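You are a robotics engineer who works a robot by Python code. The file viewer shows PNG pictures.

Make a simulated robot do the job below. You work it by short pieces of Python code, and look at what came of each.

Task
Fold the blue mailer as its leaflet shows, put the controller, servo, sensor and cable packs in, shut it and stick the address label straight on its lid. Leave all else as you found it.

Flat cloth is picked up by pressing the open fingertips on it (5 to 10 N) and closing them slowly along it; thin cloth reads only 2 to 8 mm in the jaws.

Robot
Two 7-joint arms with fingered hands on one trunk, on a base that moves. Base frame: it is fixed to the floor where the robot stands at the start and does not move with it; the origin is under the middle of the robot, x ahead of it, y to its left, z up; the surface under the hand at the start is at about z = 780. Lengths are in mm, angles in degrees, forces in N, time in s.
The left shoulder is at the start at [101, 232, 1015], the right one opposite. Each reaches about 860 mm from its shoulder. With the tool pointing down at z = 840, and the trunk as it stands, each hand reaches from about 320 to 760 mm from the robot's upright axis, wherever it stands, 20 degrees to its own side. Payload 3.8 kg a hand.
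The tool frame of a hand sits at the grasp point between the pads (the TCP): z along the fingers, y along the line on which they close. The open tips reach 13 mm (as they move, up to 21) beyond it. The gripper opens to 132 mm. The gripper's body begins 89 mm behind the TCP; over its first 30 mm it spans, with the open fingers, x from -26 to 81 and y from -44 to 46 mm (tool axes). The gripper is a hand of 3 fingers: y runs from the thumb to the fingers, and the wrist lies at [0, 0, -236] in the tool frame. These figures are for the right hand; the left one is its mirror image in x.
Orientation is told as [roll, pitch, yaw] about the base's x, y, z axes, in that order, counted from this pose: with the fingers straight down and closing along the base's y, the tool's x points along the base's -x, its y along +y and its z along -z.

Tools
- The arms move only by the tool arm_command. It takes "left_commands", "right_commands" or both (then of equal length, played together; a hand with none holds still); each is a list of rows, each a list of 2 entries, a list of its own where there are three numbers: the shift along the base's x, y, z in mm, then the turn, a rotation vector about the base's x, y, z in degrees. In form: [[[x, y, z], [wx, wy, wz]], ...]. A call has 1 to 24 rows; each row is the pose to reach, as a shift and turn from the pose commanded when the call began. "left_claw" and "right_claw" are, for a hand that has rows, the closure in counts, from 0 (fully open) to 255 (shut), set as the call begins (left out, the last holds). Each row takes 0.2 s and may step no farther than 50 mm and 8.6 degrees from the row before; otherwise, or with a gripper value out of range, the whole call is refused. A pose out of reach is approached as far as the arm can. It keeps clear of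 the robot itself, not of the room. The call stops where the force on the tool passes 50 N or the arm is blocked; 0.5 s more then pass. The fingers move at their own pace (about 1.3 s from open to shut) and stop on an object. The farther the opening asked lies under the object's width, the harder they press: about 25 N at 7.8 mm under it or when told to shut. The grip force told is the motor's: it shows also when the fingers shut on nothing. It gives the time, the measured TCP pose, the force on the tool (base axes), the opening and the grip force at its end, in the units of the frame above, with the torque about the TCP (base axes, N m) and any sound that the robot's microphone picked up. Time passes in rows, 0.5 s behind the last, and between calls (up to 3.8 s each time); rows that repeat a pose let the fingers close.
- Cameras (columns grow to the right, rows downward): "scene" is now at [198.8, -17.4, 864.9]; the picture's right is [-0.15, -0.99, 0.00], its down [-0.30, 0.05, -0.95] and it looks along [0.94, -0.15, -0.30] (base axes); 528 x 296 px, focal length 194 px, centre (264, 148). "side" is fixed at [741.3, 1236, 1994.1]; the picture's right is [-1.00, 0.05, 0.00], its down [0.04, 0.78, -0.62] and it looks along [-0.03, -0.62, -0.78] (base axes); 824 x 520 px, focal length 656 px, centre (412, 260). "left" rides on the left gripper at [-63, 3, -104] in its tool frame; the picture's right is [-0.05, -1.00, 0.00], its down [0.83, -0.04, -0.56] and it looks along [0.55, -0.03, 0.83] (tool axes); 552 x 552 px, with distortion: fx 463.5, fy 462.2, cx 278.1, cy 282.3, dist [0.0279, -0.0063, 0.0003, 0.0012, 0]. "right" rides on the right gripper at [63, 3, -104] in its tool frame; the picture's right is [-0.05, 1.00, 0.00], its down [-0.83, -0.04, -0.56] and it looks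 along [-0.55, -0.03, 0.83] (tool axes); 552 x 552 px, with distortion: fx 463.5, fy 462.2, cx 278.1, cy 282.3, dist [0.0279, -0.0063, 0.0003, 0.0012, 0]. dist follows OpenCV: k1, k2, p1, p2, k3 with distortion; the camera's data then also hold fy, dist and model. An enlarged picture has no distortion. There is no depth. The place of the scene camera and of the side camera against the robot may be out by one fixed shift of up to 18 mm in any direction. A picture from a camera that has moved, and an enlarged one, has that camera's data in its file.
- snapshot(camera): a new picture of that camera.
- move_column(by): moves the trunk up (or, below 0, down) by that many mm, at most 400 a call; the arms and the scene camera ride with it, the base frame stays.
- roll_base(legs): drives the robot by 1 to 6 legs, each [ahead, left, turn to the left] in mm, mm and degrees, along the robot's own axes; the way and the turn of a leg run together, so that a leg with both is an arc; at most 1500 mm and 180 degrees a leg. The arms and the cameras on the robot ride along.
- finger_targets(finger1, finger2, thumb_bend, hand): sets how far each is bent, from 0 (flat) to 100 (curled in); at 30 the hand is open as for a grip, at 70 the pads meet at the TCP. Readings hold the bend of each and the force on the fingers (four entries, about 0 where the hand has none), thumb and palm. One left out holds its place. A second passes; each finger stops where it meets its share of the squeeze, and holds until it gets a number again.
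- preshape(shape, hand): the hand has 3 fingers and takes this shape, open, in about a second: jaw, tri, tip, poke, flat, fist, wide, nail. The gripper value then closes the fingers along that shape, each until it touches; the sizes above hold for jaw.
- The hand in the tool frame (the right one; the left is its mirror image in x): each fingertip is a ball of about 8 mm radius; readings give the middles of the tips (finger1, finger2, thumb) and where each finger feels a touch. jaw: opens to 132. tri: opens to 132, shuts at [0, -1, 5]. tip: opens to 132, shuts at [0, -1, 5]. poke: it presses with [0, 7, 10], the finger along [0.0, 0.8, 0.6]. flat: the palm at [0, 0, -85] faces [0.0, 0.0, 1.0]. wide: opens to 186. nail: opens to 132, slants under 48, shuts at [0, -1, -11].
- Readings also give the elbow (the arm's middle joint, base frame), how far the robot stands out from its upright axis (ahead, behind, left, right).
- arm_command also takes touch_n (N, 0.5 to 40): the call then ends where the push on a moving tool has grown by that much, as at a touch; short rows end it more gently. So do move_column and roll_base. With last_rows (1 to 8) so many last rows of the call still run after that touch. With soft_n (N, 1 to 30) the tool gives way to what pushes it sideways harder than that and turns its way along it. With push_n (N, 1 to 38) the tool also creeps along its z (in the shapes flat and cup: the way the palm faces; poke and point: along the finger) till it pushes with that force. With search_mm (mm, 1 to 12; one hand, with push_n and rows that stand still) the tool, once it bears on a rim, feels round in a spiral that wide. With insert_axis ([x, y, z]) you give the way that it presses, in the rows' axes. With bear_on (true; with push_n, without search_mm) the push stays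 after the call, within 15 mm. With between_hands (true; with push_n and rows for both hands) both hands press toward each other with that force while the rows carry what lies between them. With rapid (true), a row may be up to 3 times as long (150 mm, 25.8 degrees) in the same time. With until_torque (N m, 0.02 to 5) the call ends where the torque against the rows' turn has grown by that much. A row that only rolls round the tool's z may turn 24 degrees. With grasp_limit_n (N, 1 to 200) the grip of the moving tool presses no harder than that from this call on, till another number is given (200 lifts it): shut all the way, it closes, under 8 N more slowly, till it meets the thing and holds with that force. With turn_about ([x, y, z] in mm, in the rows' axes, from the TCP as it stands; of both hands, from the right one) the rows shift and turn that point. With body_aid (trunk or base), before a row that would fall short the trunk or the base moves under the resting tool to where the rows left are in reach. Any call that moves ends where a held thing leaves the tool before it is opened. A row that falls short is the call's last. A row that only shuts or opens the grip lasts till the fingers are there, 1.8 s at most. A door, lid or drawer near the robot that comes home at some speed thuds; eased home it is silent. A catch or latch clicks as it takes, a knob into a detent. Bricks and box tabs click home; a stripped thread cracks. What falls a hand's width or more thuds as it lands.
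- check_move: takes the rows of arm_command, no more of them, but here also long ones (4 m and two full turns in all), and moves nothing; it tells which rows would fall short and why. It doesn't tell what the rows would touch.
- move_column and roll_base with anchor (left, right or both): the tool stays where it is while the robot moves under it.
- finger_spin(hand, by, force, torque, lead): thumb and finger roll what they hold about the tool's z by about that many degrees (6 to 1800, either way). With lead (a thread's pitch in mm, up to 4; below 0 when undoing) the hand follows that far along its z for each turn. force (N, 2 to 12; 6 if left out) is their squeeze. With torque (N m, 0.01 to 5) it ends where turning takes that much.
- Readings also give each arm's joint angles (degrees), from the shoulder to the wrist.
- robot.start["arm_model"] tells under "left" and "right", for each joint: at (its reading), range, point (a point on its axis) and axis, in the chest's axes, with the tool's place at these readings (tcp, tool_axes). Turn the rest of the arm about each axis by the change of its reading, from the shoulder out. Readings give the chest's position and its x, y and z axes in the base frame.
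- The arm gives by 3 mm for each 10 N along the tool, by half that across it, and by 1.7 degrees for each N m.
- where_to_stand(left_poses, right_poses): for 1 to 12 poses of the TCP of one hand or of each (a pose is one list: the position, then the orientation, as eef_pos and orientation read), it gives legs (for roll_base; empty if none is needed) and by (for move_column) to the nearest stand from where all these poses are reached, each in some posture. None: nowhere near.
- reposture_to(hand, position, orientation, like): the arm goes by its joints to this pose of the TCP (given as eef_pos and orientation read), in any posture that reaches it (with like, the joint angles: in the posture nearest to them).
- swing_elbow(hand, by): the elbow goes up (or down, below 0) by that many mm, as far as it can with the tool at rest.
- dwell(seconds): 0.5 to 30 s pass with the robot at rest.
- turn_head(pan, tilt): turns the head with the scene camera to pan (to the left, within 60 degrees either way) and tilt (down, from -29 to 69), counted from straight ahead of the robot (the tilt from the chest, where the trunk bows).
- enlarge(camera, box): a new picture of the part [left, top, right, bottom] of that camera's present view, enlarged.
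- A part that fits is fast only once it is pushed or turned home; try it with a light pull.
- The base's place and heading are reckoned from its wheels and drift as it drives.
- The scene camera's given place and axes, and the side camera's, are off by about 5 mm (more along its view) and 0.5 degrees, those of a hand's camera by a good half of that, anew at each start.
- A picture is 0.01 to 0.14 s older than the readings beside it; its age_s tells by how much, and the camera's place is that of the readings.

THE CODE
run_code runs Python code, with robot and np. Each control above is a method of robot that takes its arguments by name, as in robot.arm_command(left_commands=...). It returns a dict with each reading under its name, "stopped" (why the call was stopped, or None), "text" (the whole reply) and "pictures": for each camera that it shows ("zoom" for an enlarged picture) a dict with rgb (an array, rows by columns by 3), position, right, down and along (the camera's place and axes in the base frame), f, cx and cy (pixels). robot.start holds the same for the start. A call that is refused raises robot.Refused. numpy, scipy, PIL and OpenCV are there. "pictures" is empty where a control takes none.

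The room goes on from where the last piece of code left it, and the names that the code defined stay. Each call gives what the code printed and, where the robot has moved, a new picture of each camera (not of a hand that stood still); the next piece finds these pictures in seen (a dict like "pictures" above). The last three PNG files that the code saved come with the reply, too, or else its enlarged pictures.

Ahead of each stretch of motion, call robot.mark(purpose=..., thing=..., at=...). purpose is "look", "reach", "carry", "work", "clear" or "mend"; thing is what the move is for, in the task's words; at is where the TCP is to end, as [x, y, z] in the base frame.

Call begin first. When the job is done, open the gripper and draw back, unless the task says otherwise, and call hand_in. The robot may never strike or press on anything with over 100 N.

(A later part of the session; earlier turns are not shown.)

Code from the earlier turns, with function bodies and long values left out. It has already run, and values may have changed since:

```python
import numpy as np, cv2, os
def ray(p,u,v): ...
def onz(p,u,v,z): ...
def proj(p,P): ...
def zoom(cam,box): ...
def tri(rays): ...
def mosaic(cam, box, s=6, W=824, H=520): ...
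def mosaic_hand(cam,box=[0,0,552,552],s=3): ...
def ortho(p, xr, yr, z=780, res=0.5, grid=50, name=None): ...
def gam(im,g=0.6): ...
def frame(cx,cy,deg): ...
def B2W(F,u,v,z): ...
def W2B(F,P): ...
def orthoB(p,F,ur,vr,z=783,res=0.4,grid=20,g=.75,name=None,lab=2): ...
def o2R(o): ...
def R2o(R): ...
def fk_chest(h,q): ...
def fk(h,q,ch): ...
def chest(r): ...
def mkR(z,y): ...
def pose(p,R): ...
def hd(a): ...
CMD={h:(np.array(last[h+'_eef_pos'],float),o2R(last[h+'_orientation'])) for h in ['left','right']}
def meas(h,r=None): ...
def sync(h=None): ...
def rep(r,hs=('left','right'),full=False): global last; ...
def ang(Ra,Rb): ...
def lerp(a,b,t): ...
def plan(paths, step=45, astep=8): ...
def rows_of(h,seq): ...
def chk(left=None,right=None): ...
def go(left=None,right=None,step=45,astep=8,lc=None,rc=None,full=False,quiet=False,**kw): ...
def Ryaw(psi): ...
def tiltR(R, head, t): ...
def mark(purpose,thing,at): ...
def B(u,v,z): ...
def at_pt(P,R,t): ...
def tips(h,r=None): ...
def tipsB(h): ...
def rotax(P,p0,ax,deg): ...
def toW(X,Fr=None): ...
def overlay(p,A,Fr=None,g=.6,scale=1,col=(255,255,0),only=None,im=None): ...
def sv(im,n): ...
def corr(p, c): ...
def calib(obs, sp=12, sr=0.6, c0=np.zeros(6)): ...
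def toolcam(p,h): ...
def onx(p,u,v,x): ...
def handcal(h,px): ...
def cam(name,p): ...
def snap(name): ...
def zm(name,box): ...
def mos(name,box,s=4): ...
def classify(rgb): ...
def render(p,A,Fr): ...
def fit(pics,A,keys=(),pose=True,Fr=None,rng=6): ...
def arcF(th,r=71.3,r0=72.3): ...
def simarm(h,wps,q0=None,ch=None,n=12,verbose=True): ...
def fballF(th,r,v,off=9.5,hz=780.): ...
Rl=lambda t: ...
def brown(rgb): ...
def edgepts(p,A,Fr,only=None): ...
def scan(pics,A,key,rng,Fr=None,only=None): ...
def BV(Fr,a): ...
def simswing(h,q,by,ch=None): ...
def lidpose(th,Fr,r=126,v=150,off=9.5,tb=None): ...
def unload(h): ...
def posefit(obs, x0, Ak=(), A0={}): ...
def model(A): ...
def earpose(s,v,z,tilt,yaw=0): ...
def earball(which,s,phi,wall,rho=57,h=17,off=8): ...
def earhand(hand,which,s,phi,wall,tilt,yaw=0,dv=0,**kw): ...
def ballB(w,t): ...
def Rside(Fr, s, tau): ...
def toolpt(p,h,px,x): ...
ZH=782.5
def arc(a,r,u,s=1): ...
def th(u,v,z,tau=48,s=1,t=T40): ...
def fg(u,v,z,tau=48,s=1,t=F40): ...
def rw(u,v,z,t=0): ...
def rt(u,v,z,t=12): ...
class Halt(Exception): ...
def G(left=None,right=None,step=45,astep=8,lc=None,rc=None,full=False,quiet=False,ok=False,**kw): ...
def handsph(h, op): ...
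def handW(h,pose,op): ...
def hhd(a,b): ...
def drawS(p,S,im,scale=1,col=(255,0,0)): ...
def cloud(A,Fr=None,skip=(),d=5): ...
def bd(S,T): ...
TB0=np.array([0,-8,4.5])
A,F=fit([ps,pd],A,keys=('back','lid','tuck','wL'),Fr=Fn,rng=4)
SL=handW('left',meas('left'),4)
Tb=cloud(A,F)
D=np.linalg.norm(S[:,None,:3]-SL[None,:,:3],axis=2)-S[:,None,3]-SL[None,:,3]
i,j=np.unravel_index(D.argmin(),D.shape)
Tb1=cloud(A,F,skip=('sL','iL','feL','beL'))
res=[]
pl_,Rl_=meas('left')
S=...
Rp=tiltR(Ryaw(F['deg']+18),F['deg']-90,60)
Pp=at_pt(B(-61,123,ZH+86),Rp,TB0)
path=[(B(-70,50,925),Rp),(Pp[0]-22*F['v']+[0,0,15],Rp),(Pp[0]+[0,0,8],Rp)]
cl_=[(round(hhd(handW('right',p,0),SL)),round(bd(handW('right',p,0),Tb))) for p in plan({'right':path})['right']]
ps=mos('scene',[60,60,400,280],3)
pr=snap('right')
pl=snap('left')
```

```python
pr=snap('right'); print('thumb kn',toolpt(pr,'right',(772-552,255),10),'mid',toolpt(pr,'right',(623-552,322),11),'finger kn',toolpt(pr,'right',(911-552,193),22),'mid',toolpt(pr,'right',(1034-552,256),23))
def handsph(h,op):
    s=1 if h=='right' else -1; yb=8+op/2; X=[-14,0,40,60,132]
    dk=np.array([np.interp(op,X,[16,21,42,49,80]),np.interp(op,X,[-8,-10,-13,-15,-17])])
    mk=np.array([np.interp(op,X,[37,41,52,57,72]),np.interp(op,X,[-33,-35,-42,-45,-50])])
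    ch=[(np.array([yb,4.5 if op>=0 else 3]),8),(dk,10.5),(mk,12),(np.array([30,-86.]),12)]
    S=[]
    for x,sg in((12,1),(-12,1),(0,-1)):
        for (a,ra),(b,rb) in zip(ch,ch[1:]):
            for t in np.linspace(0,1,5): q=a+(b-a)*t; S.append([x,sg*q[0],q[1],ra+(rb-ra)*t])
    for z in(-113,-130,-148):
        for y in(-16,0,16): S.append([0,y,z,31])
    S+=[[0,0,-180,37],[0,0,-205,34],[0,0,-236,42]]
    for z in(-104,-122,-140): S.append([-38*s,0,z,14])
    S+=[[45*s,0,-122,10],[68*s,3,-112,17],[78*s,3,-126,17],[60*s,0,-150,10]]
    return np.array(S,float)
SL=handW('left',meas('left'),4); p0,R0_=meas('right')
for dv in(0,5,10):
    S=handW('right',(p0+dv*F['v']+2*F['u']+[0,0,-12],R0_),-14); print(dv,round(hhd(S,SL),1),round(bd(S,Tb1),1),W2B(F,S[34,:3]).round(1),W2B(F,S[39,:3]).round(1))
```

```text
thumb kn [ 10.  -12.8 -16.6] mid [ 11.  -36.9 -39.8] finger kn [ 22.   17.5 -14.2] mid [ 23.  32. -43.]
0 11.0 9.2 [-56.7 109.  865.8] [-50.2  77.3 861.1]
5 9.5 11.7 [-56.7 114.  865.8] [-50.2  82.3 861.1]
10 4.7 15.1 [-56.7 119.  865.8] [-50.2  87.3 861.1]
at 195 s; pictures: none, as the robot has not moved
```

```python
p0=CMD['right'][0]
path=[(p0+3*F['v']+2*F['u']+[0,0,-12],None),(p0+3*F['v']+2*F['u']+[0,0,-36],None)]
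mark('work','mailer left side wall',p0+[0,0,-20])
r=G(right=path,step=[6,3],touch_n=24,ok=True,full=True)
print(tipsB('right'),r.get('right_touch'))
pr=snap('right'); ps=zm('scene',[100,125,230,200]); sv(gam(ps['rgb'],.45),'a.png'); sv(cv2.resize(gam(zm('right',[0,130,260,390])['rgb'],.45),None,fx=1.5,fy=1.5),'b.png')
```

```text
right joints allow a turn about the tool's z of: [240.0, -110.0] | stops so far: 1, the hardest at 53 N
L p [580.2, 153.6, 817.0] o [22.0, 0.0, 176.3] F [1.1, 1.0, -0.2] M [0.1, -0.03, 0.0] open 9.3 ff [5.8, 3.2, 0.0, 0.0, 10.2, 0.0] d [-0.2  0.5 -1.4]
   tips [[-11.3, 9.5, 3.5], [12.6, 11.9, 5.0], [0.1, -11.9, 2.4]] bend [69.0, 67.0, 67.0] q [64.5, 98.3, -77.8, 121.7, -82.2, 39.1, 142.9] elbow [460.9, 462.3, 1195.3]
R p [532.2, 166.8, 863.8] o [59.7, -16.1, 0.0] F [3.1, -2.2, 23.5] M [-0.14, 0.03, 0.01] open 0.0 ff [0.0, 0.0, 0.1, 0.1, 44.6, 0.0] d [ 3.   0.1 14.5]
   tips [[11.8, 3.4, 4.1], [-12.3, 2.2, 3.2], [-0.4, 5.7, -2.2]] bend [72.0, 73.0, 73.0] q [70.4, 5.8, -62.8, 81.0, 83.6, -42.7, -56.7] elbow [314.0, -270.4, 967.4]
[[-70.8 129.9 861.4]
 [-47.5 132.  867.5]
 [-59.9 127.2 869.7]] [None, None, [2.1, 0.1, -1.6]]
at 198 s; pictures: scene, right, side, a.png, b.png
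```

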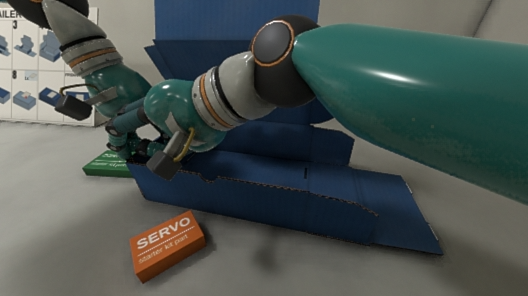

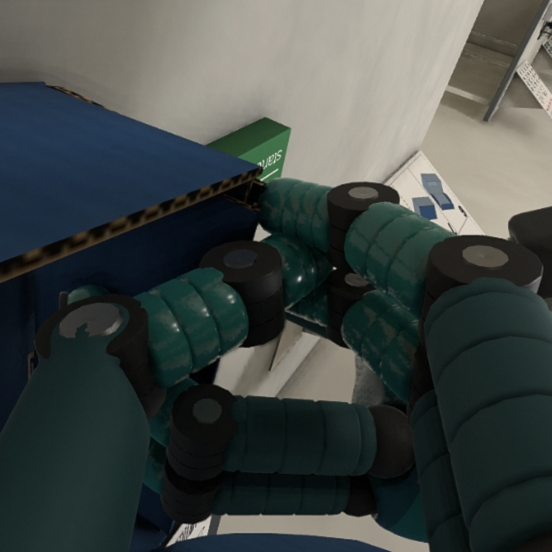

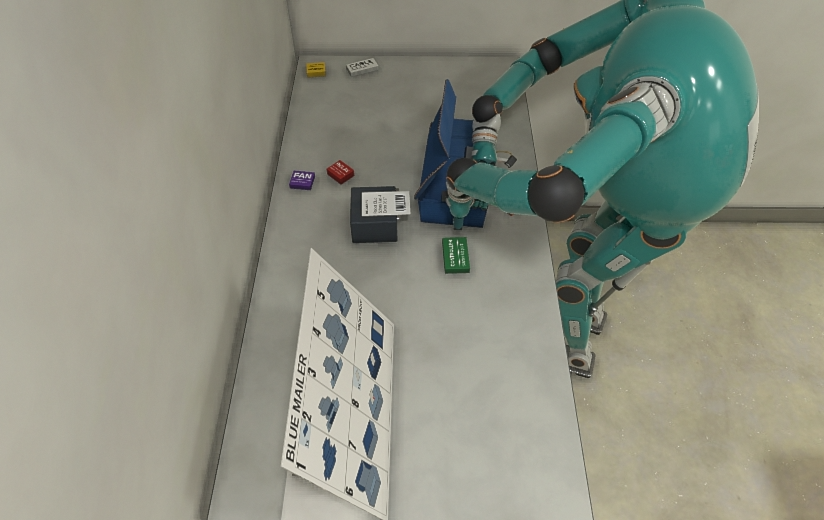

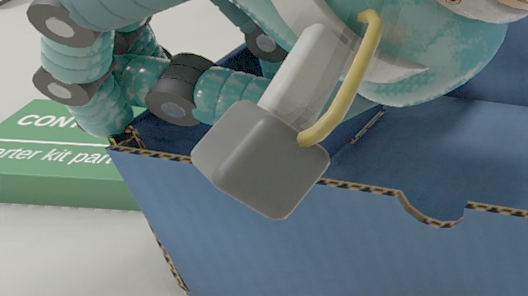

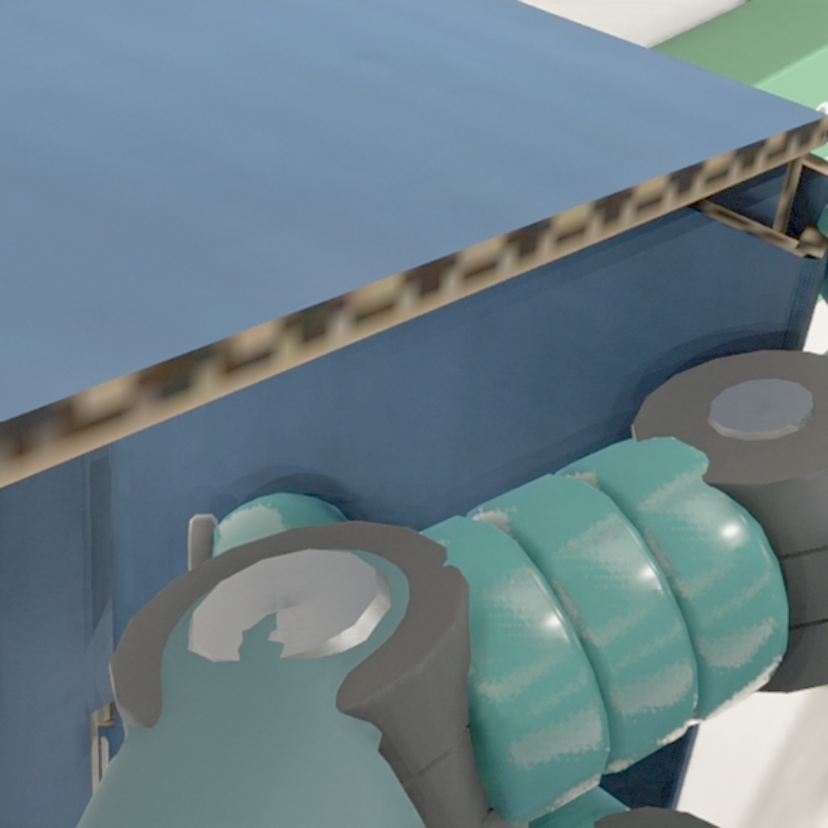

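```python
print([l for l in r['text'].split('\n') if not l.startswith(('left_','right_'))])
z1=zm('scene',[172,143,212,169]); z2=zm('right',[0,300,110,410]); z3=zm('right',[205,150,300,245]); z4=zm('scene',[115,145,155,171])
up=lambda z,g=.4,s=1.5:cv2.resize(gam(z['rgb'],g),None,fx=s,fy=s,interpolation=cv2.INTER_CUBIC)
sv(np.vstack([up(z1),up(z4)]),'a.png'); sv(np.hstack([up(z2,.4,1),up(z3,.4,1)]),'b.png'); sv(overlay(z1,A,F,g=.4,scale=2),'c.png')
```

```text
['t: 197.5', "right joints allow a turn about the tool's z of: [240.0, -110.0]", 'trunk travel left (down, up): [-448.0, 34.0]', 'robot x, y, heading: [108.3, 21.5, -24.6]', 'stands out: [436.0, 280.0, 622.0, 312.0]', 'chest position: [115.6, 16.0, 1152.7]', 'chest axes: [[0.8769, -0.3986, -0.2686], [0.4139, 0.9103, 0.0007], [0.2442, -0.1118, 0.9633]]', 'head pan, tilt: [28.0, 32.1]', 'stops so far: 1, the hardest at 53 N']
at 198 s; pictures: a.png, b.png, c.png
```

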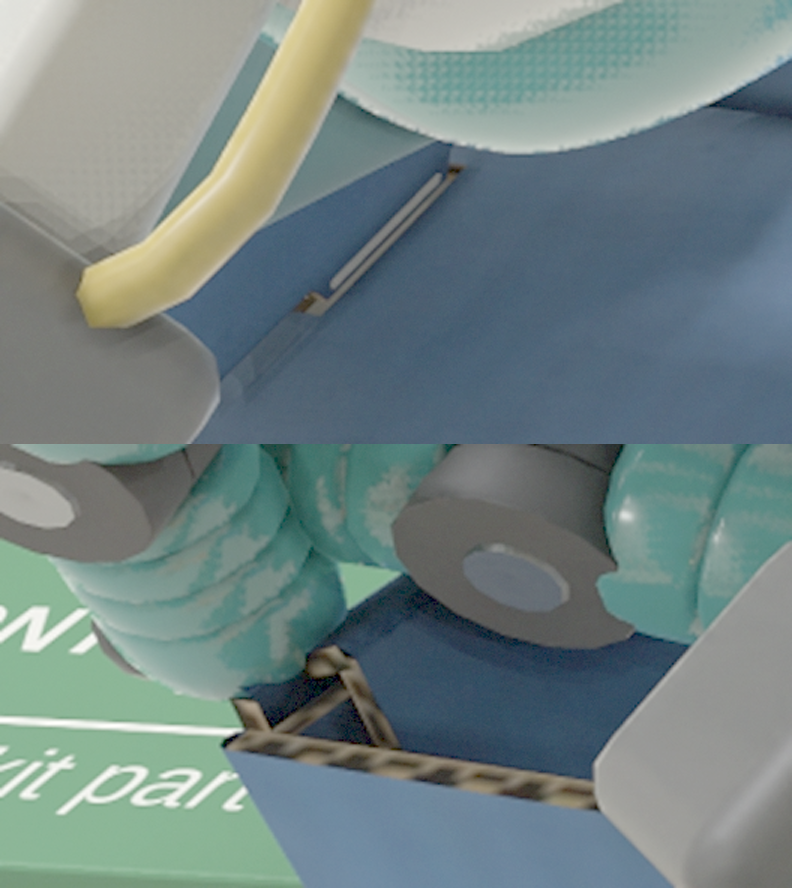

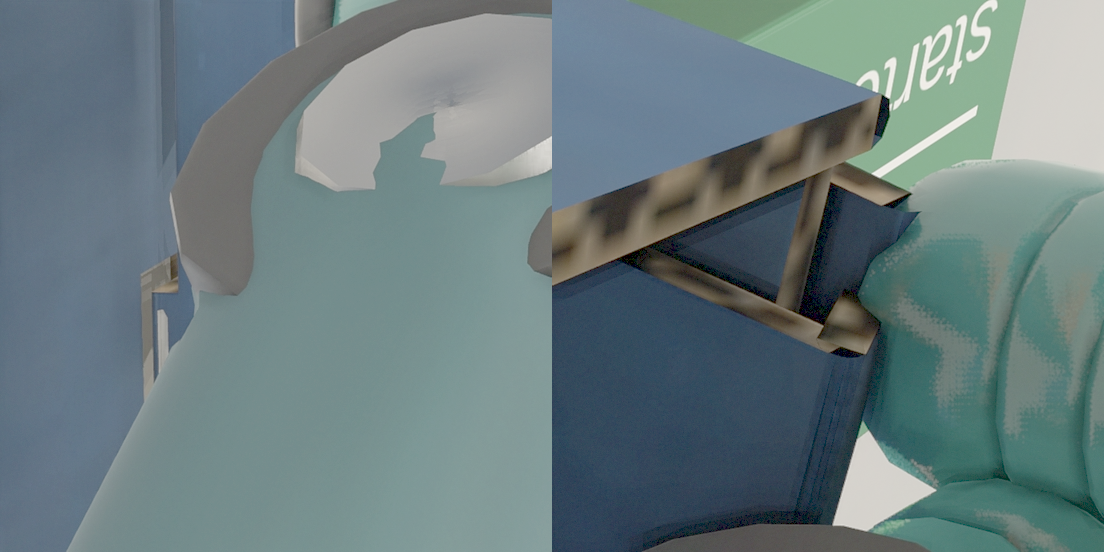

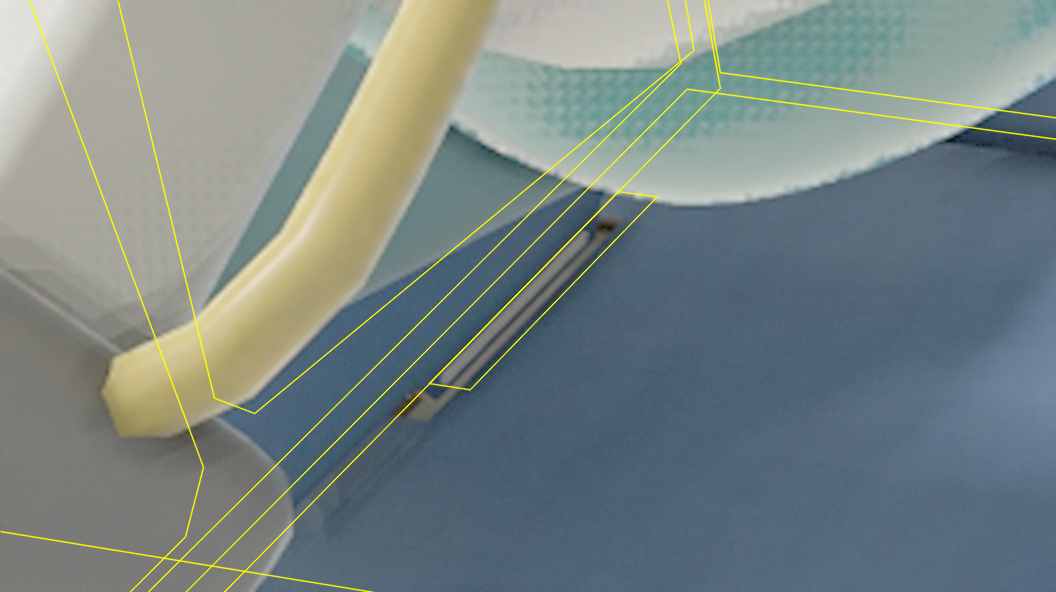

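```python
def onu(p,px,u):
    o,d=ray(p,*px); ob=W2B(F,o); db=np.array([d@F['u'],d@F['v'],d[2]]); return ob+db*(u-ob[0])/db[0]
for nm,px,u in(('h2 top',(322,345),-73),('h2 inner corner',(268,338),-73),('outer top',(358,195),-78),('front wall corner',(335,100),-82),('inner low',(90,250),-73)):
    print(nm,onu(z3,px,u).round(1))
P,e=tri([ray(z3,322,345),ray(z4,340/1.5,(650-444)/1.5)]); print(W2B(F,P).round(1),e)
P,e=tri([ray(z3,358,195),ray(z4,238/1.5,(700-444)/1.5)]); print(W2B(F,P).round(1),e)
print(W2B(F,z3['position']).round(1),tipsB('right'),tipsB('left'))
```

```text
h2 top [-73.  116.4 860.9]
h2 inner corner [-73.  114.9 859.3]
outer top [-78.  119.6 859.2]
front wall corner [-82.  117.6 858.2]
inner low [-73.  114.7 850.7]
[-69.6 126.6 854.3] [2.6570845553884497, 2.657084555388248]
[-71.6 137.8 848.8] [2.622983705380968, 2.6229837053807312]
[-118.2   27.3  901.2] [[-70.8 129.9 861.4]
 [-47.5 132.  867.5]
 [-59.9 127.2 869.7]] [[-19.5 109.5 817.3]
 [  4.6 108.8 816.8]
 [ -9.9 130.7 810.3]]
at 198 s; pictures: none, as the robot has not moved
```

```python
SL=handW('left',meas('left'),4); Tb1=cloud(A,F,skip=('sL','iL','feL','beL')); res=[]
for op in(20,30):
  for dpsi in(0,8,16):
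    for H in(-90,-100,-110):
      for t in(45,52,60):
        for u in(-54,-58,-62):
            R=tiltR(Ryaw(F['deg']+dpsi),F['deg']+H,t); P=at_pt(B(u,119.5,867),R,[0,8+op/2,5]); S=handW('right',P,op); S2=S+[0,0,6,0]
            res.append((min(hhd(S,SL),hhd(S2,SL),bd(S[1:],Tb1)+2),op,dpsi,H,t,u,bd(S,Tb1),S[0,2]-S[15,2],W2B(F,S[30,:3])[1]))
res.sort(reverse=True)
for r_ in res[:14]: print(np.round(r_,1))
```

```text
[  8.7  30.    8.  -90.   45.  -62.    3.4  -2.4  86.9]
[   8.6   30.     8.  -100.    60.   -58.     5.8   -6.4   95.1]
[   8.6   20.     8.  -100.    60.   -58.     5.8   -6.4  100.3]
[  8.6  20.    8.  -90.   45.  -62.    3.4  -2.4  93.9]
[  8.4  30.    8.  -90.   52.  -62.    3.3  -2.6  91.1]
[   8.4   20.    16.  -100.    45.   -58.     5.7   -7.4   93.9]
[   8.4   30.     8.  -110.    45.   -58.     5.6   -8.    84.8]
[  8.3  20.    8.  -90.   52.  -62.    3.3  -2.6  97.2]
[   8.3   20.     8.  -110.    45.   -58.     5.6   -8.    92.3]
[   8.2   30.     8.  -100.    52.   -58.     5.8   -5.8   90.1]
[   8.1   20.     8.  -100.    52.   -58.     5.8   -5.8   96.4]
[   8.1   20.     0.  -110.    45.   -58.     6.1   -5.8   92.5]
[  8.1  30.    8.  -90.   60.  -62.    3.2  -2.9  96.3]
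[   8.1   30.    16.  -100.    45.   -58.     5.7   -7.4   86.9]
at 198 s; pictures: none, as the robot has not moved
```

```python
R=tiltR(Ryaw(F['deg']+6),F['deg']-93,48); P=at_pt(B(-58,119,867),R,[0,18,5])
S=handW('right',P,20); print(hhd(S,SL),bd(S,Tb1),W2B(F,S[0,:3]).round(1),W2B(F,S[15,:3]).round(1))
pm,Rm=meas('right')
mark('mend','mailer left side wall',P[0])
G(right=[(pm+[0,0,12]-6*F['v'],None),(P[0]+[0,0,20]-3*F['v'],lerp((pm,Rm),P,.6)[1])],step=14,quiet=True)
G(right=[(P[0]+[0,0,12],R),(P[0]+[0,0,5],R)],rc=216,step=8,quiet=True); print(tipsB('right'))
z1=zm('right',[150,100,400,350]); z4=zm('scene',[105,125,185,175]); sv(up(z1),'a.png'); sv(up(z4,.4,2),'b.png')
```

```text
5.590461498852864 6.363337845040416 [-69.9 118.  865.9] [-46.1 119.3 868.7]
right joints allow a turn about the tool's z of: [230.0, -130.0] | stops so far: 1, the hardest at 53 N
R p [528.6, 141.2, 880.1] o [52.3, -10.3, -3.6] F [0.8, 0.1, -0.6] M [0.0, -0.01, -0.06] open 0.0 ff [0.0, 0.2, 0.1, 0.1, 0.0, 0.0] d [-2.1  0.6  3. ]
right joints allow a turn about the tool's z of: [220.0, -140.0] | stops so far: 1, the hardest at 53 N
R p [530.7, 144.2, 864.8] o [47.6, -6.7, -5.8] F [0.4, 0.5, 0.2] M [-0.01, 0.0, 0.01] open 20.8 ff [0.1, 0.0, 0.0, 0.0, 0.0, 0.1] d [-0.5  0.7  2.7]
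[[-71.  119.  873.4]
 [-46.9 120.6 876.5]
 [-54.4  93.7 848.1]]
at 200 s; pictures: scene, right, side, a.png, b.png
```

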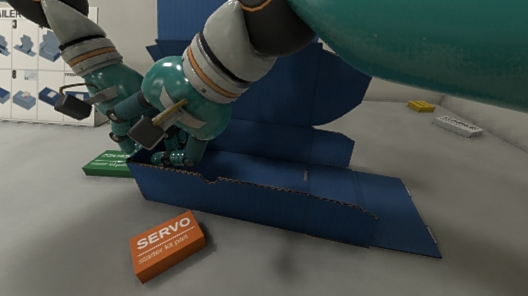

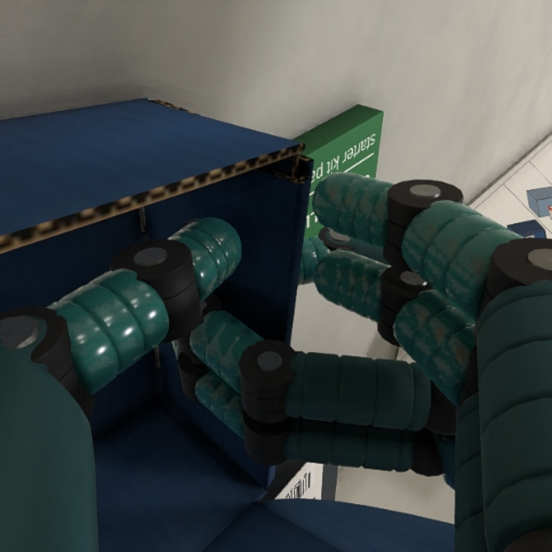

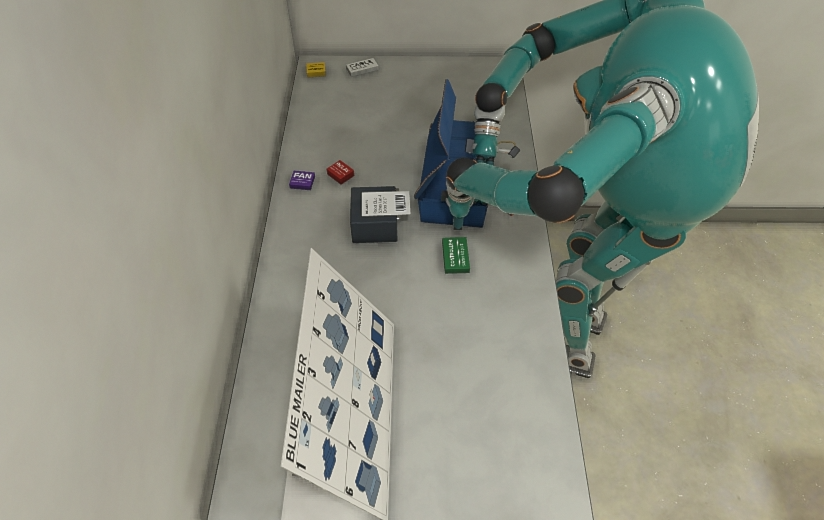

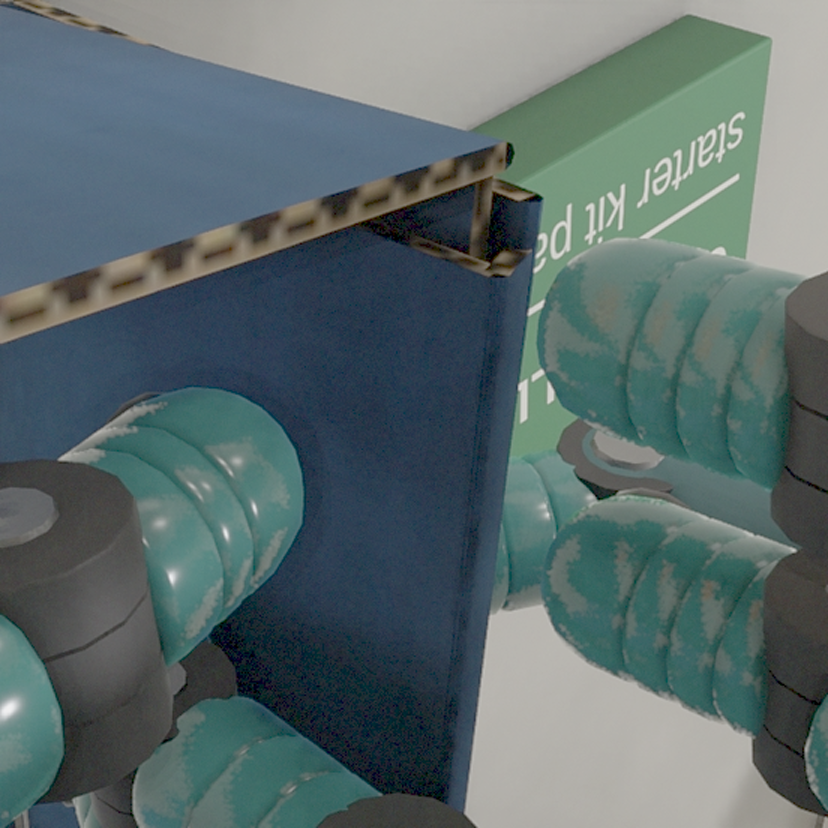

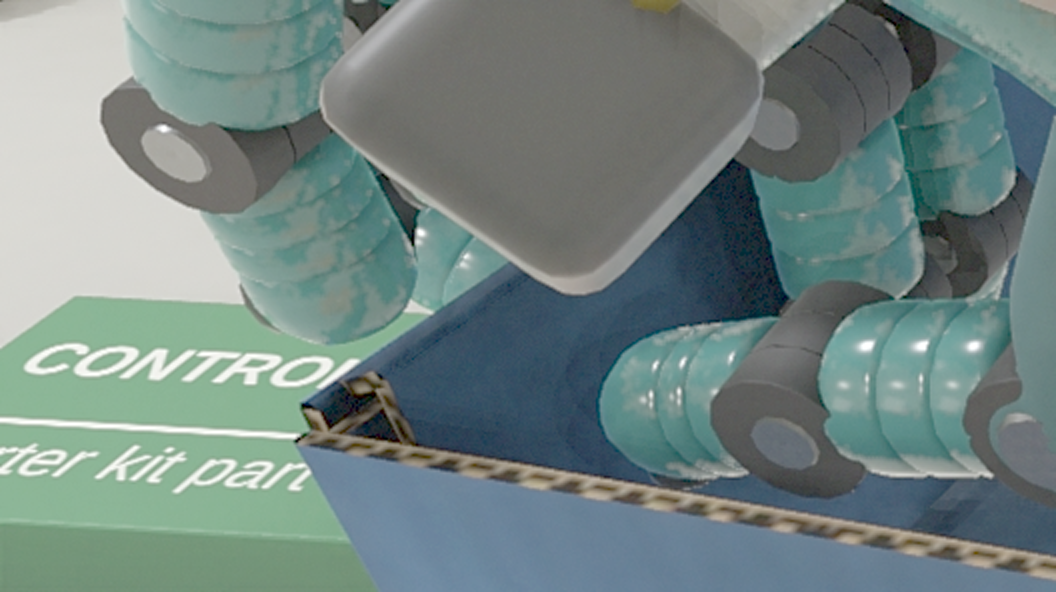

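```python
print(W2B(F,onz(z1,505/1.5,274/1.5,860)).round(1),W2B(F,onz(z1,508/1.5,146/1.5,857.5)).round(1),W2B(F,onz(z1,541/1.5,197/1.5,858)).round(1))
p0=CMD['right'][0]
path=[(p0+2*F['u']+[0,0,-6],None),(p0+3*F['u']-2*F['v']+[0,0,-27],None)]
mark('work','mailer left side wall',p0+[0,0,-12])
r=G(right=path,step=[6,3],touch_n=28,ok=True,full=True)
print(tipsB('right'),r.get('right_touch'))
z1=zm('right',[150,100,400,350]); z4=zm('scene',[105,125,225,190]); sv(up(z1),'a.png'); sv(up(z4,.4,2),'b.png')
```

```text
[-72.3 117.9 860. ] [-81.6 119.8 857.5] [-76.5 124.2 858. ]
right joints allow a turn about the tool's z of: [220.0, -140.0] | stops so far: 1, the hardest at 53 N
L p [579.5, 153.2, 817.3] o [22.0, 0.1, 176.4] F [2.1, 0.8, 0.3] M [0.12, -0.01, 0.01] open 8.3 ff [5.1, 3.4, 0.0, 0.0, 10.0, 0.1] d [-0.9  0.1 -1.1]
   tips [[-11.3, 9.5, 3.5], [13.0, 12.6, 4.4], [-0.4, -12.5, 3.9]] bend [69.0, 67.0, 68.0] q [64.5, 98.2, -77.8, 121.7, -82.2, 39.1, 142.8] elbow [460.9, 462.3, 1195.3]
R p [534.5, 143.6, 851.6] o [49.3, -6.9, -6.0] F [-1.2, -1.3, 20.1] M [0.38, 0.1, 0.0] open 22.5 ff [13.5, 6.5, 0.0, 0.1, 0.1, 0.0] d [ 0.6  2.5 16.5]
   tips [[12.6, 24.6, 5.7], [-12.0, 21.2, 6.3], [0.3, -19.3, 3.7]] bend [60.0, 62.0, 63.0] q [76.2, 7.8, -66.2, 83.7, 75.4, -48.4, -32.7] elbow [330.3, -280.1, 991.4]
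[[-68.  123.5 864.9]
 [-43.2 122.9 864.9]
 [-50.5  94.1 834.6]] [[12.1, 19.0, 8.0], [-10.4, 16.3, 7.7], None]
at 203 s; pictures: scene, right, side, a.png, b.png
```

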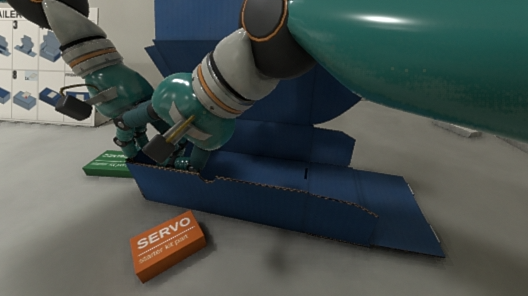

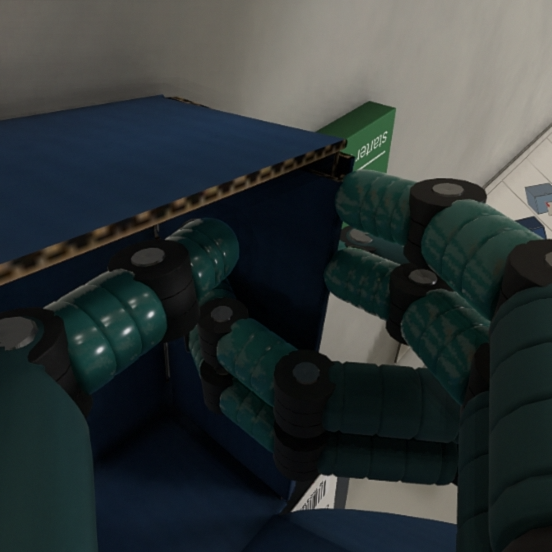

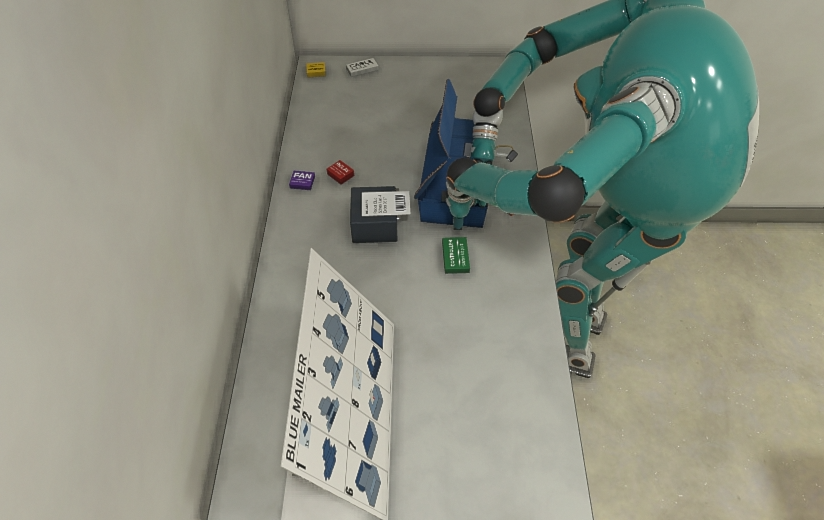

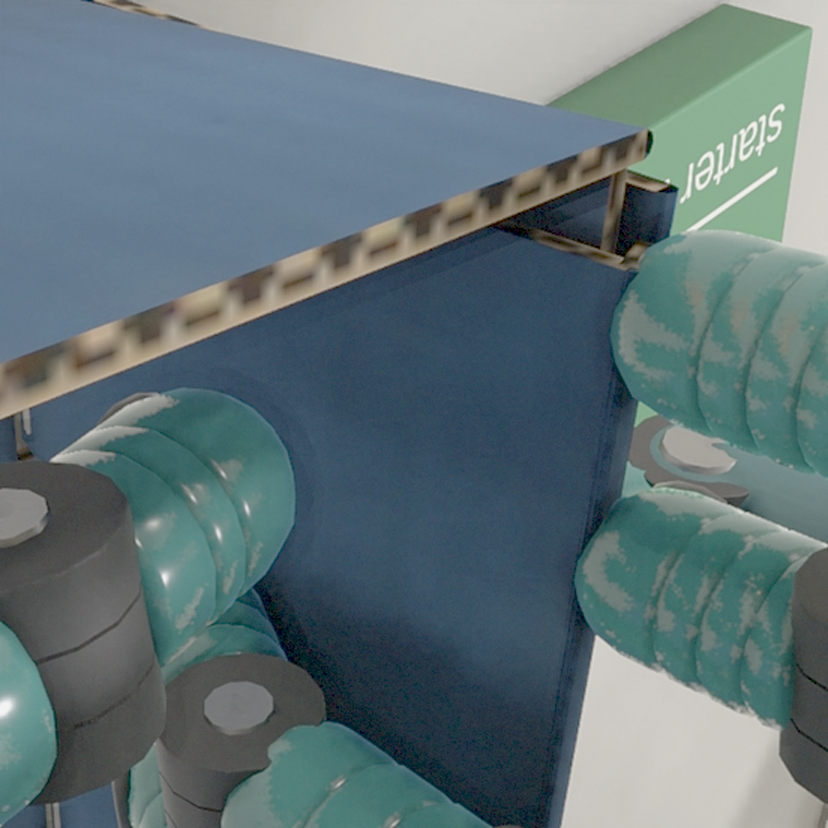

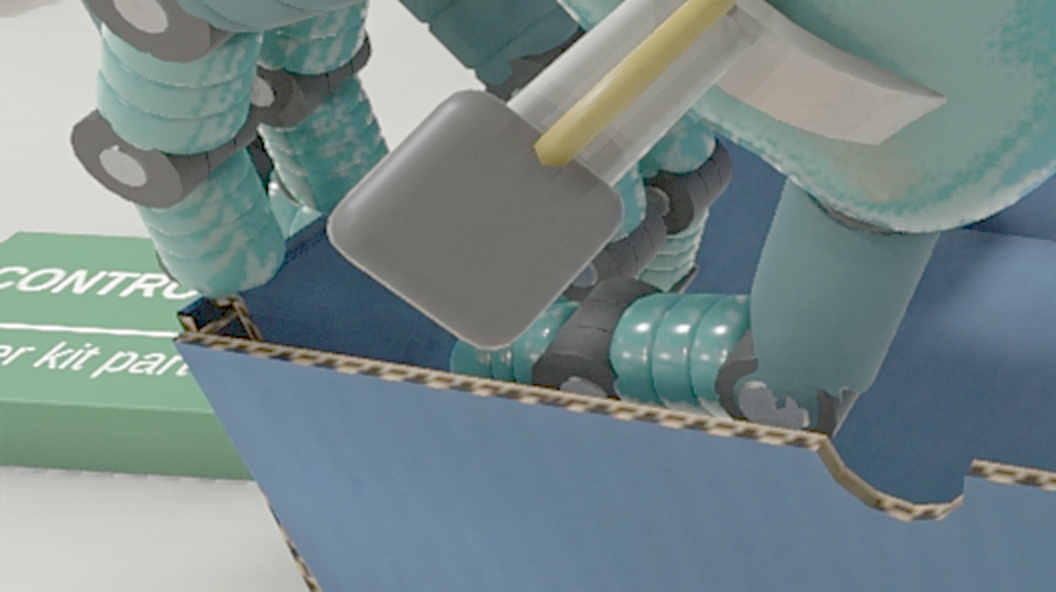

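```python
path=[(p0+3*F['u']-1*F['v']+[0,0,-8],None),(p0+4*F['u']-9.5*F['v']+[0,0,-33],None)]
mark('work','mailer left side wall',p0+[0,0,-14])
r=G(right=path,step=[10,3.5],ok=True,full=True)
print(tipsB('right'),r.get('right_touch'))
z1=zm('right',[150,100,400,350]); z4=zm('scene',[105,125,225,190]); sv(up(z1),'a.png'); sv(up(z4,.4,2),'b.png'); sv(up(zm('right',[110,200,330,420]),.35),'c.png')
```

```text
right joints allow a turn about the tool's z of: [220.0, -140.0] | stops so far: 1, the hardest at 53 N
L p [580.7, 153.3, 817.3] o [22.0, 0.1, 176.4] F [0.6, -1.9, 0.1] M [0.1, -0.02, 0.04] open 8.0 ff [6.6, 3.6, 0.1, 0.0, 8.9, 0.1] d [ 0.3  0.2 -1.1]
   tips [[-11.7, 10.9, 4.1], [13.0, 12.6, 4.4], [0.3, -10.7, 4.7]] bend [69.0, 67.0, 68.0] q [64.5, 98.1, -77.9, 121.7, -82.4, 39.1, 143.1] elbow [462.6, 459.9, 1195.7]
R p [532.2, 136.9, 848.7] o [50.1, -6.8, -5.9] F [-1.4, 1.6, 29.4] M [0.57, 0.14, 0.04] open 24.2 ff [22.8, 6.3, 0.1, 0.1, 0.1, 0.0] d [-1.5  3.4 19.6]
   tips [[11.9, 25.5, 5.5], [-11.9, 23.9, 6.1], [0.3, -19.3, 3.7]] bend [60.0, 61.0, 63.0] q [75.1, 8.7, -65.8, 84.1, 76.2, -48.1, -34.2] elbow [326.9, -282.5, 989.7]
[[-68.7 116.8 863.2]
 [-44.9 117.3 864.4]
 [-51.8  87.4 831.6]] [[11.4, 21.8, 7.1], [-11.0, 18.0, 8.5], None]
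at 205 s; pictures: scene, right, side, a.png, b.png, c.png
```

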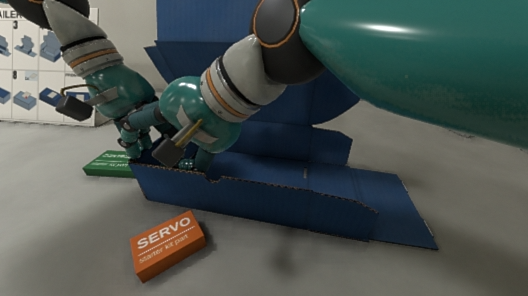

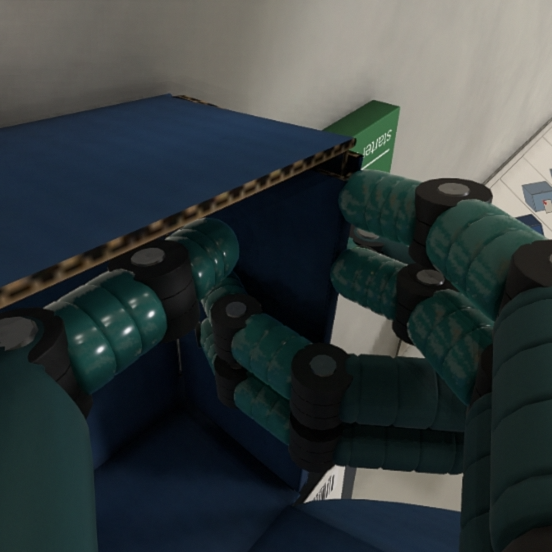

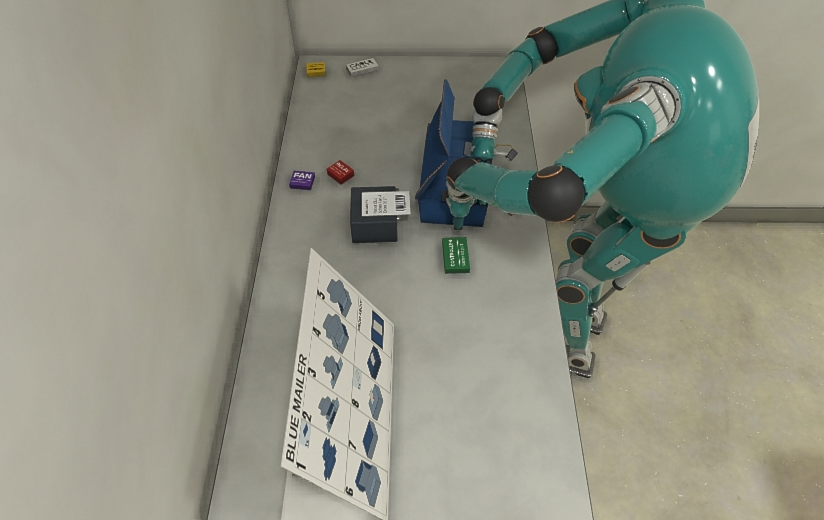

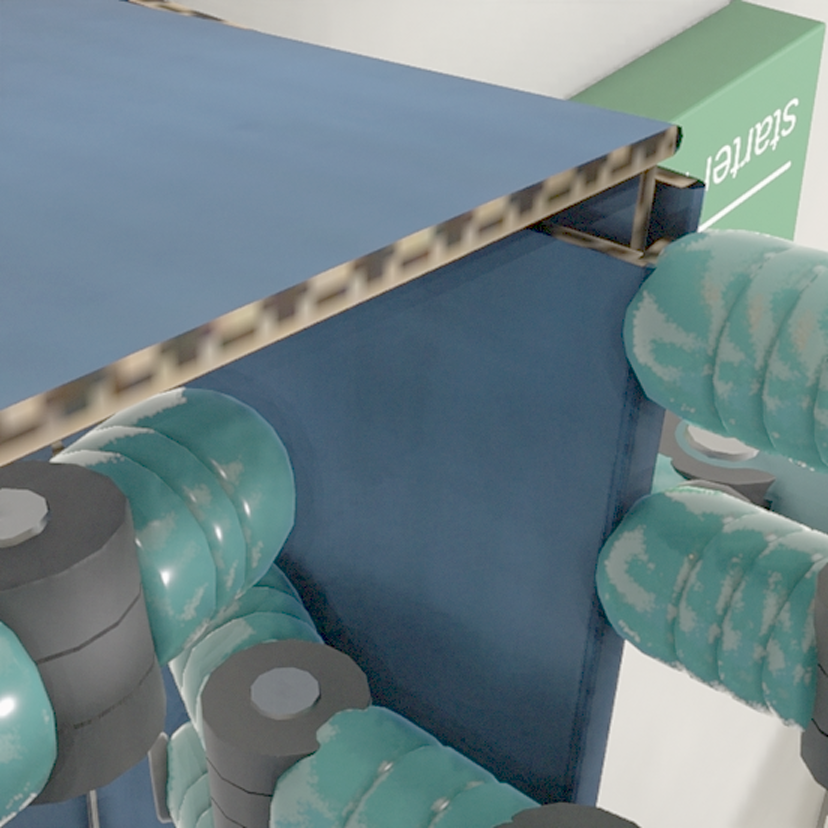

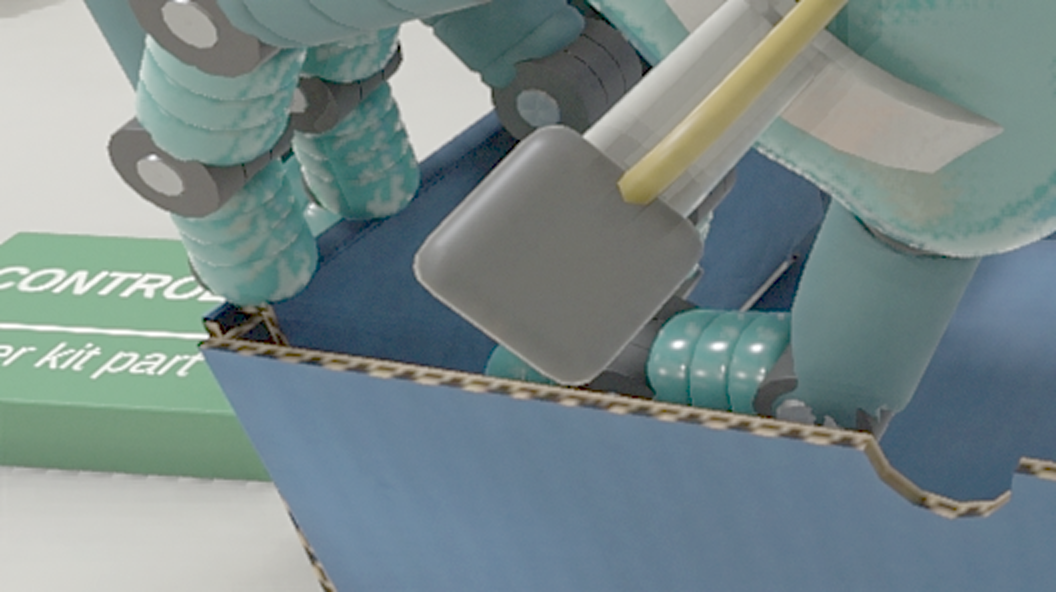

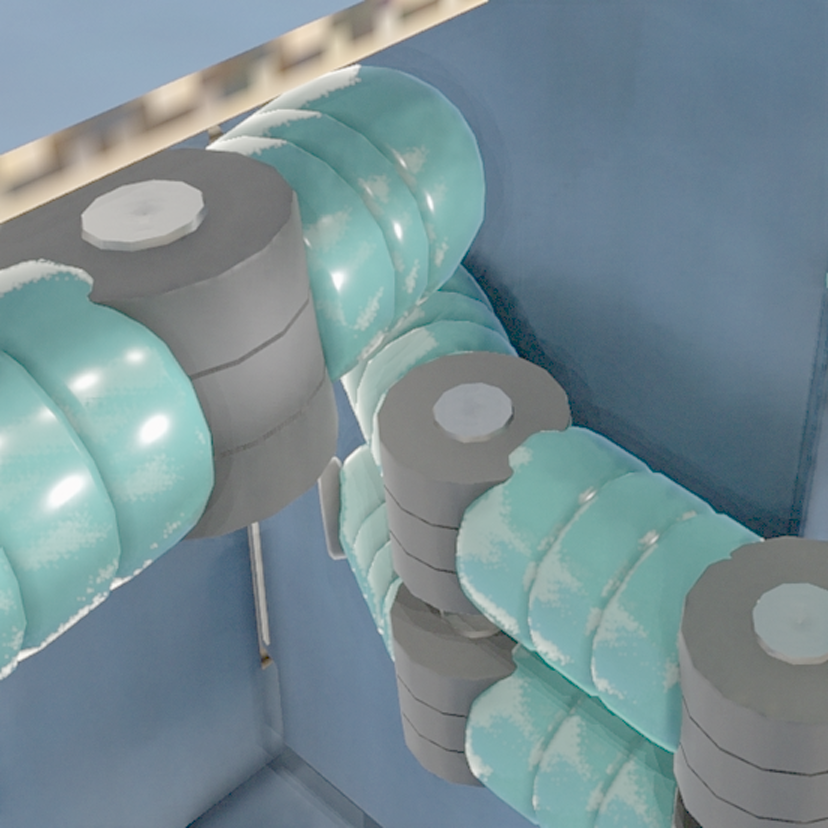

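```python
z1=zm('scene',[176,143,216,167]); z2=zm('right',[145,330,235,420]); z3=zm('right',[300,125,390,215]); z5=zm('side',[410,195,495,235])
sv(up(z1,.35,2),'a.png'); sv(np.hstack([up(z2,.3,1.3),up(z3,.35,1.3)]),'b.png'); sv(gam(z5['rgb'],.5),'c.png')
```

```text
at 205 s; pictures: a.png, b.png, c.png
```

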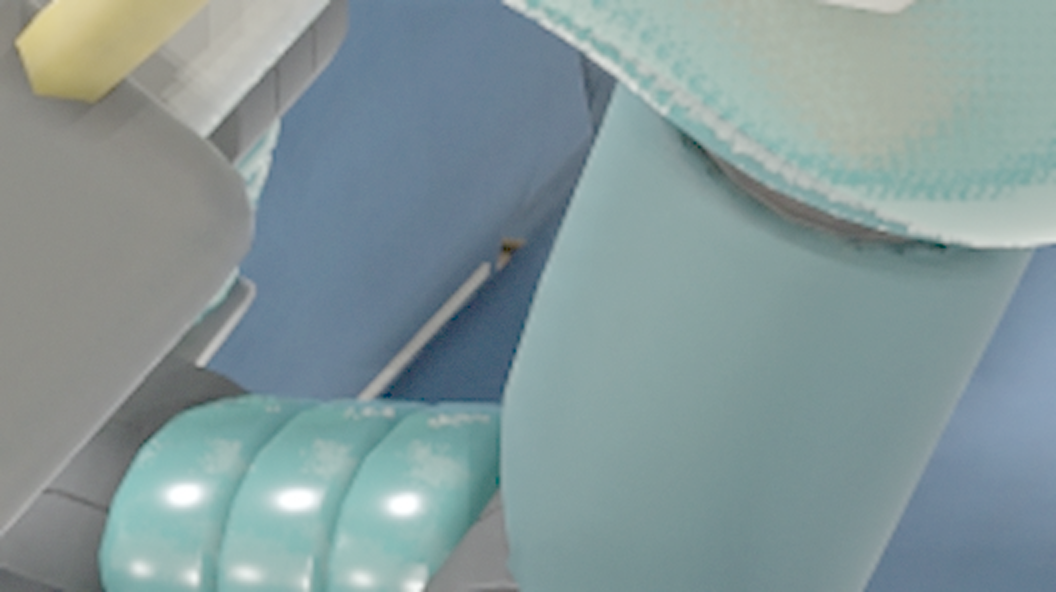

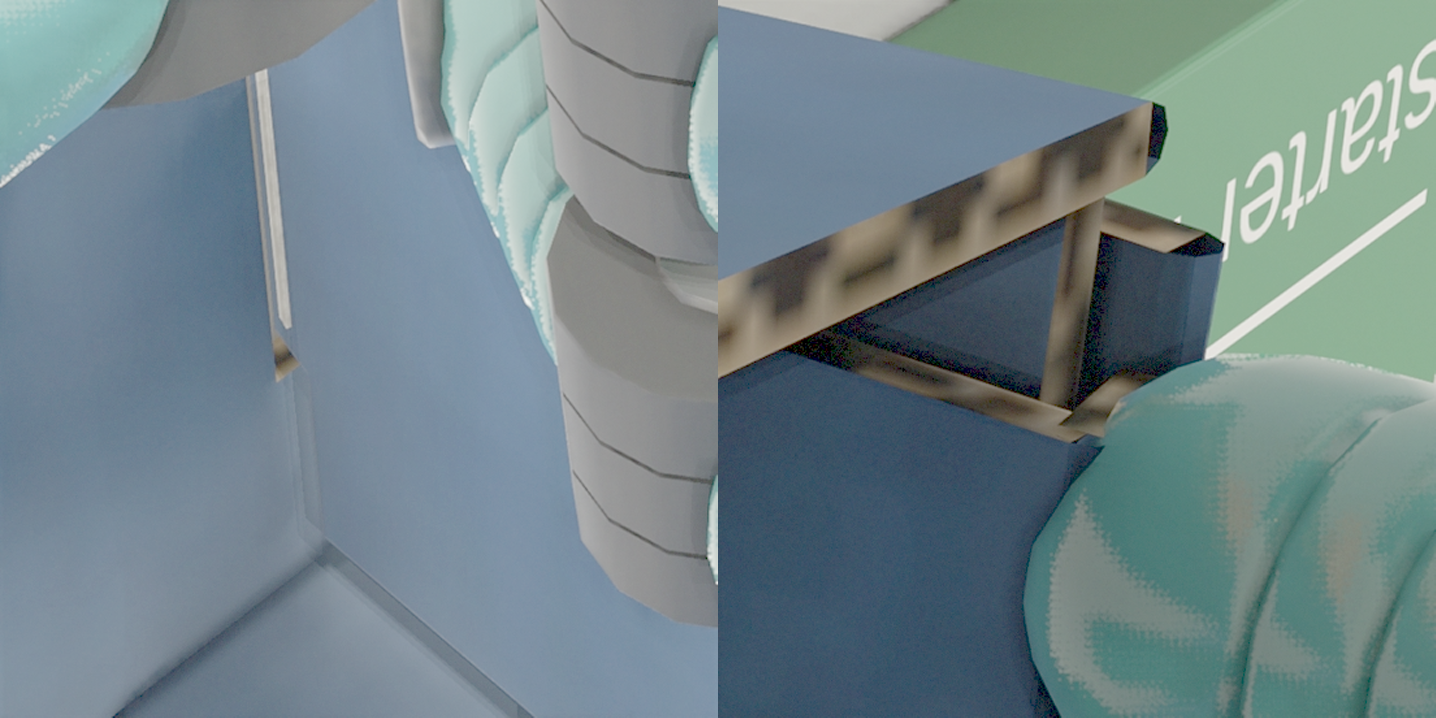

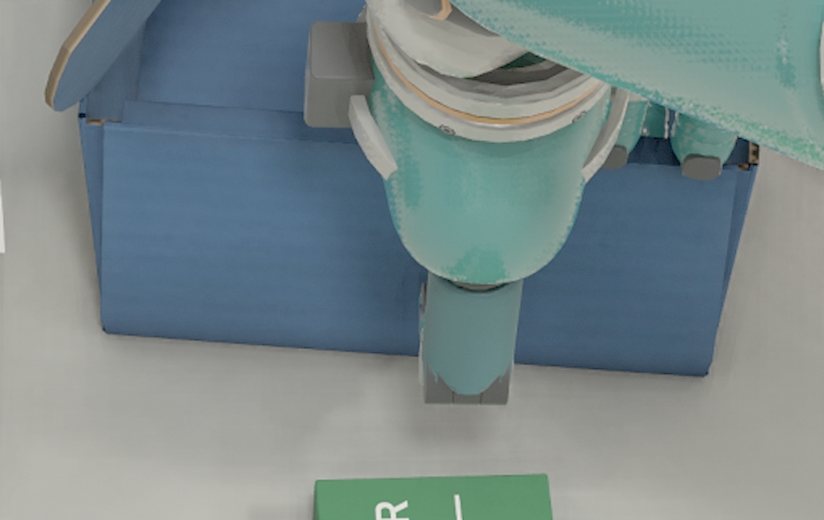

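```python
mark('work','mailer left side wall',meas('left')[0])
r=G(left=[CMD['left']]*3,lc=208,ok=True,full=True)
print([l for l in r['text'].split('\n') if not l.startswith(('left_','right_'))][-2:])
z1=zm('scene',[176,143,216,167]); z2=zm('right',[145,330,235,420]); z3=zm('right',[300,125,390,215])
sv(up(z1,.35,2),'a.png'); sv(np.hstack([up(z2,.3,1.3),up(z3,.35,1.3)]),'b.png')
```

```text
left joints allow a turn about the tool's z of: [310.0, -30.0] | heard: click, click | stops so far: 1, the hardest at 53 N
L p [580.5, 155.1, 817.9] o [22.2, 0.2, 176.3] F [0.3, 0.3, 0.4] M [0.02, 0.0, -0.01] open 23.4 ff [0.0, 0.0, 0.1, 0.0, 0.0, 0.0] d [ 0.1  2.  -0.5]
   tips [[-11.0, 19.7, 5.1], [11.4, 19.6, 5.6], [1.1, -21.4, 3.4]] bend [63.0, 62.0, 63.0] q [64.5, 98.3, -77.8, 121.4, -81.7, 39.1, 142.3] elbow [463.1, 460.2, 1198.2]
R p [532.8, 141.3, 852.8] o [50.4, -6.9, -6.0] F [0.0, 5.4, 32.8] M [0.58, 0.25, -0.01] open 20.8 ff [27.7, 5.4, 0.1, 0.0, 0.0, 0.0] d [-0.9  7.8 23.7]
   tips [[11.8, 19.1, 4.7], [-12.7, 17.2, 6.0], [0.3, -19.3, 3.7]] bend [63.0, 64.0, 63.0] q [75.3, 8.5, -65.6, 84.1, 76.3, -48.0, -34.0] elbow [328.4, -285.7, 993.0]
['heard: click, click', 'stops so far: 1, the hardest at 53 N']
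at 208 s; pictures: scene, right, left, side, a.png, b.png
```

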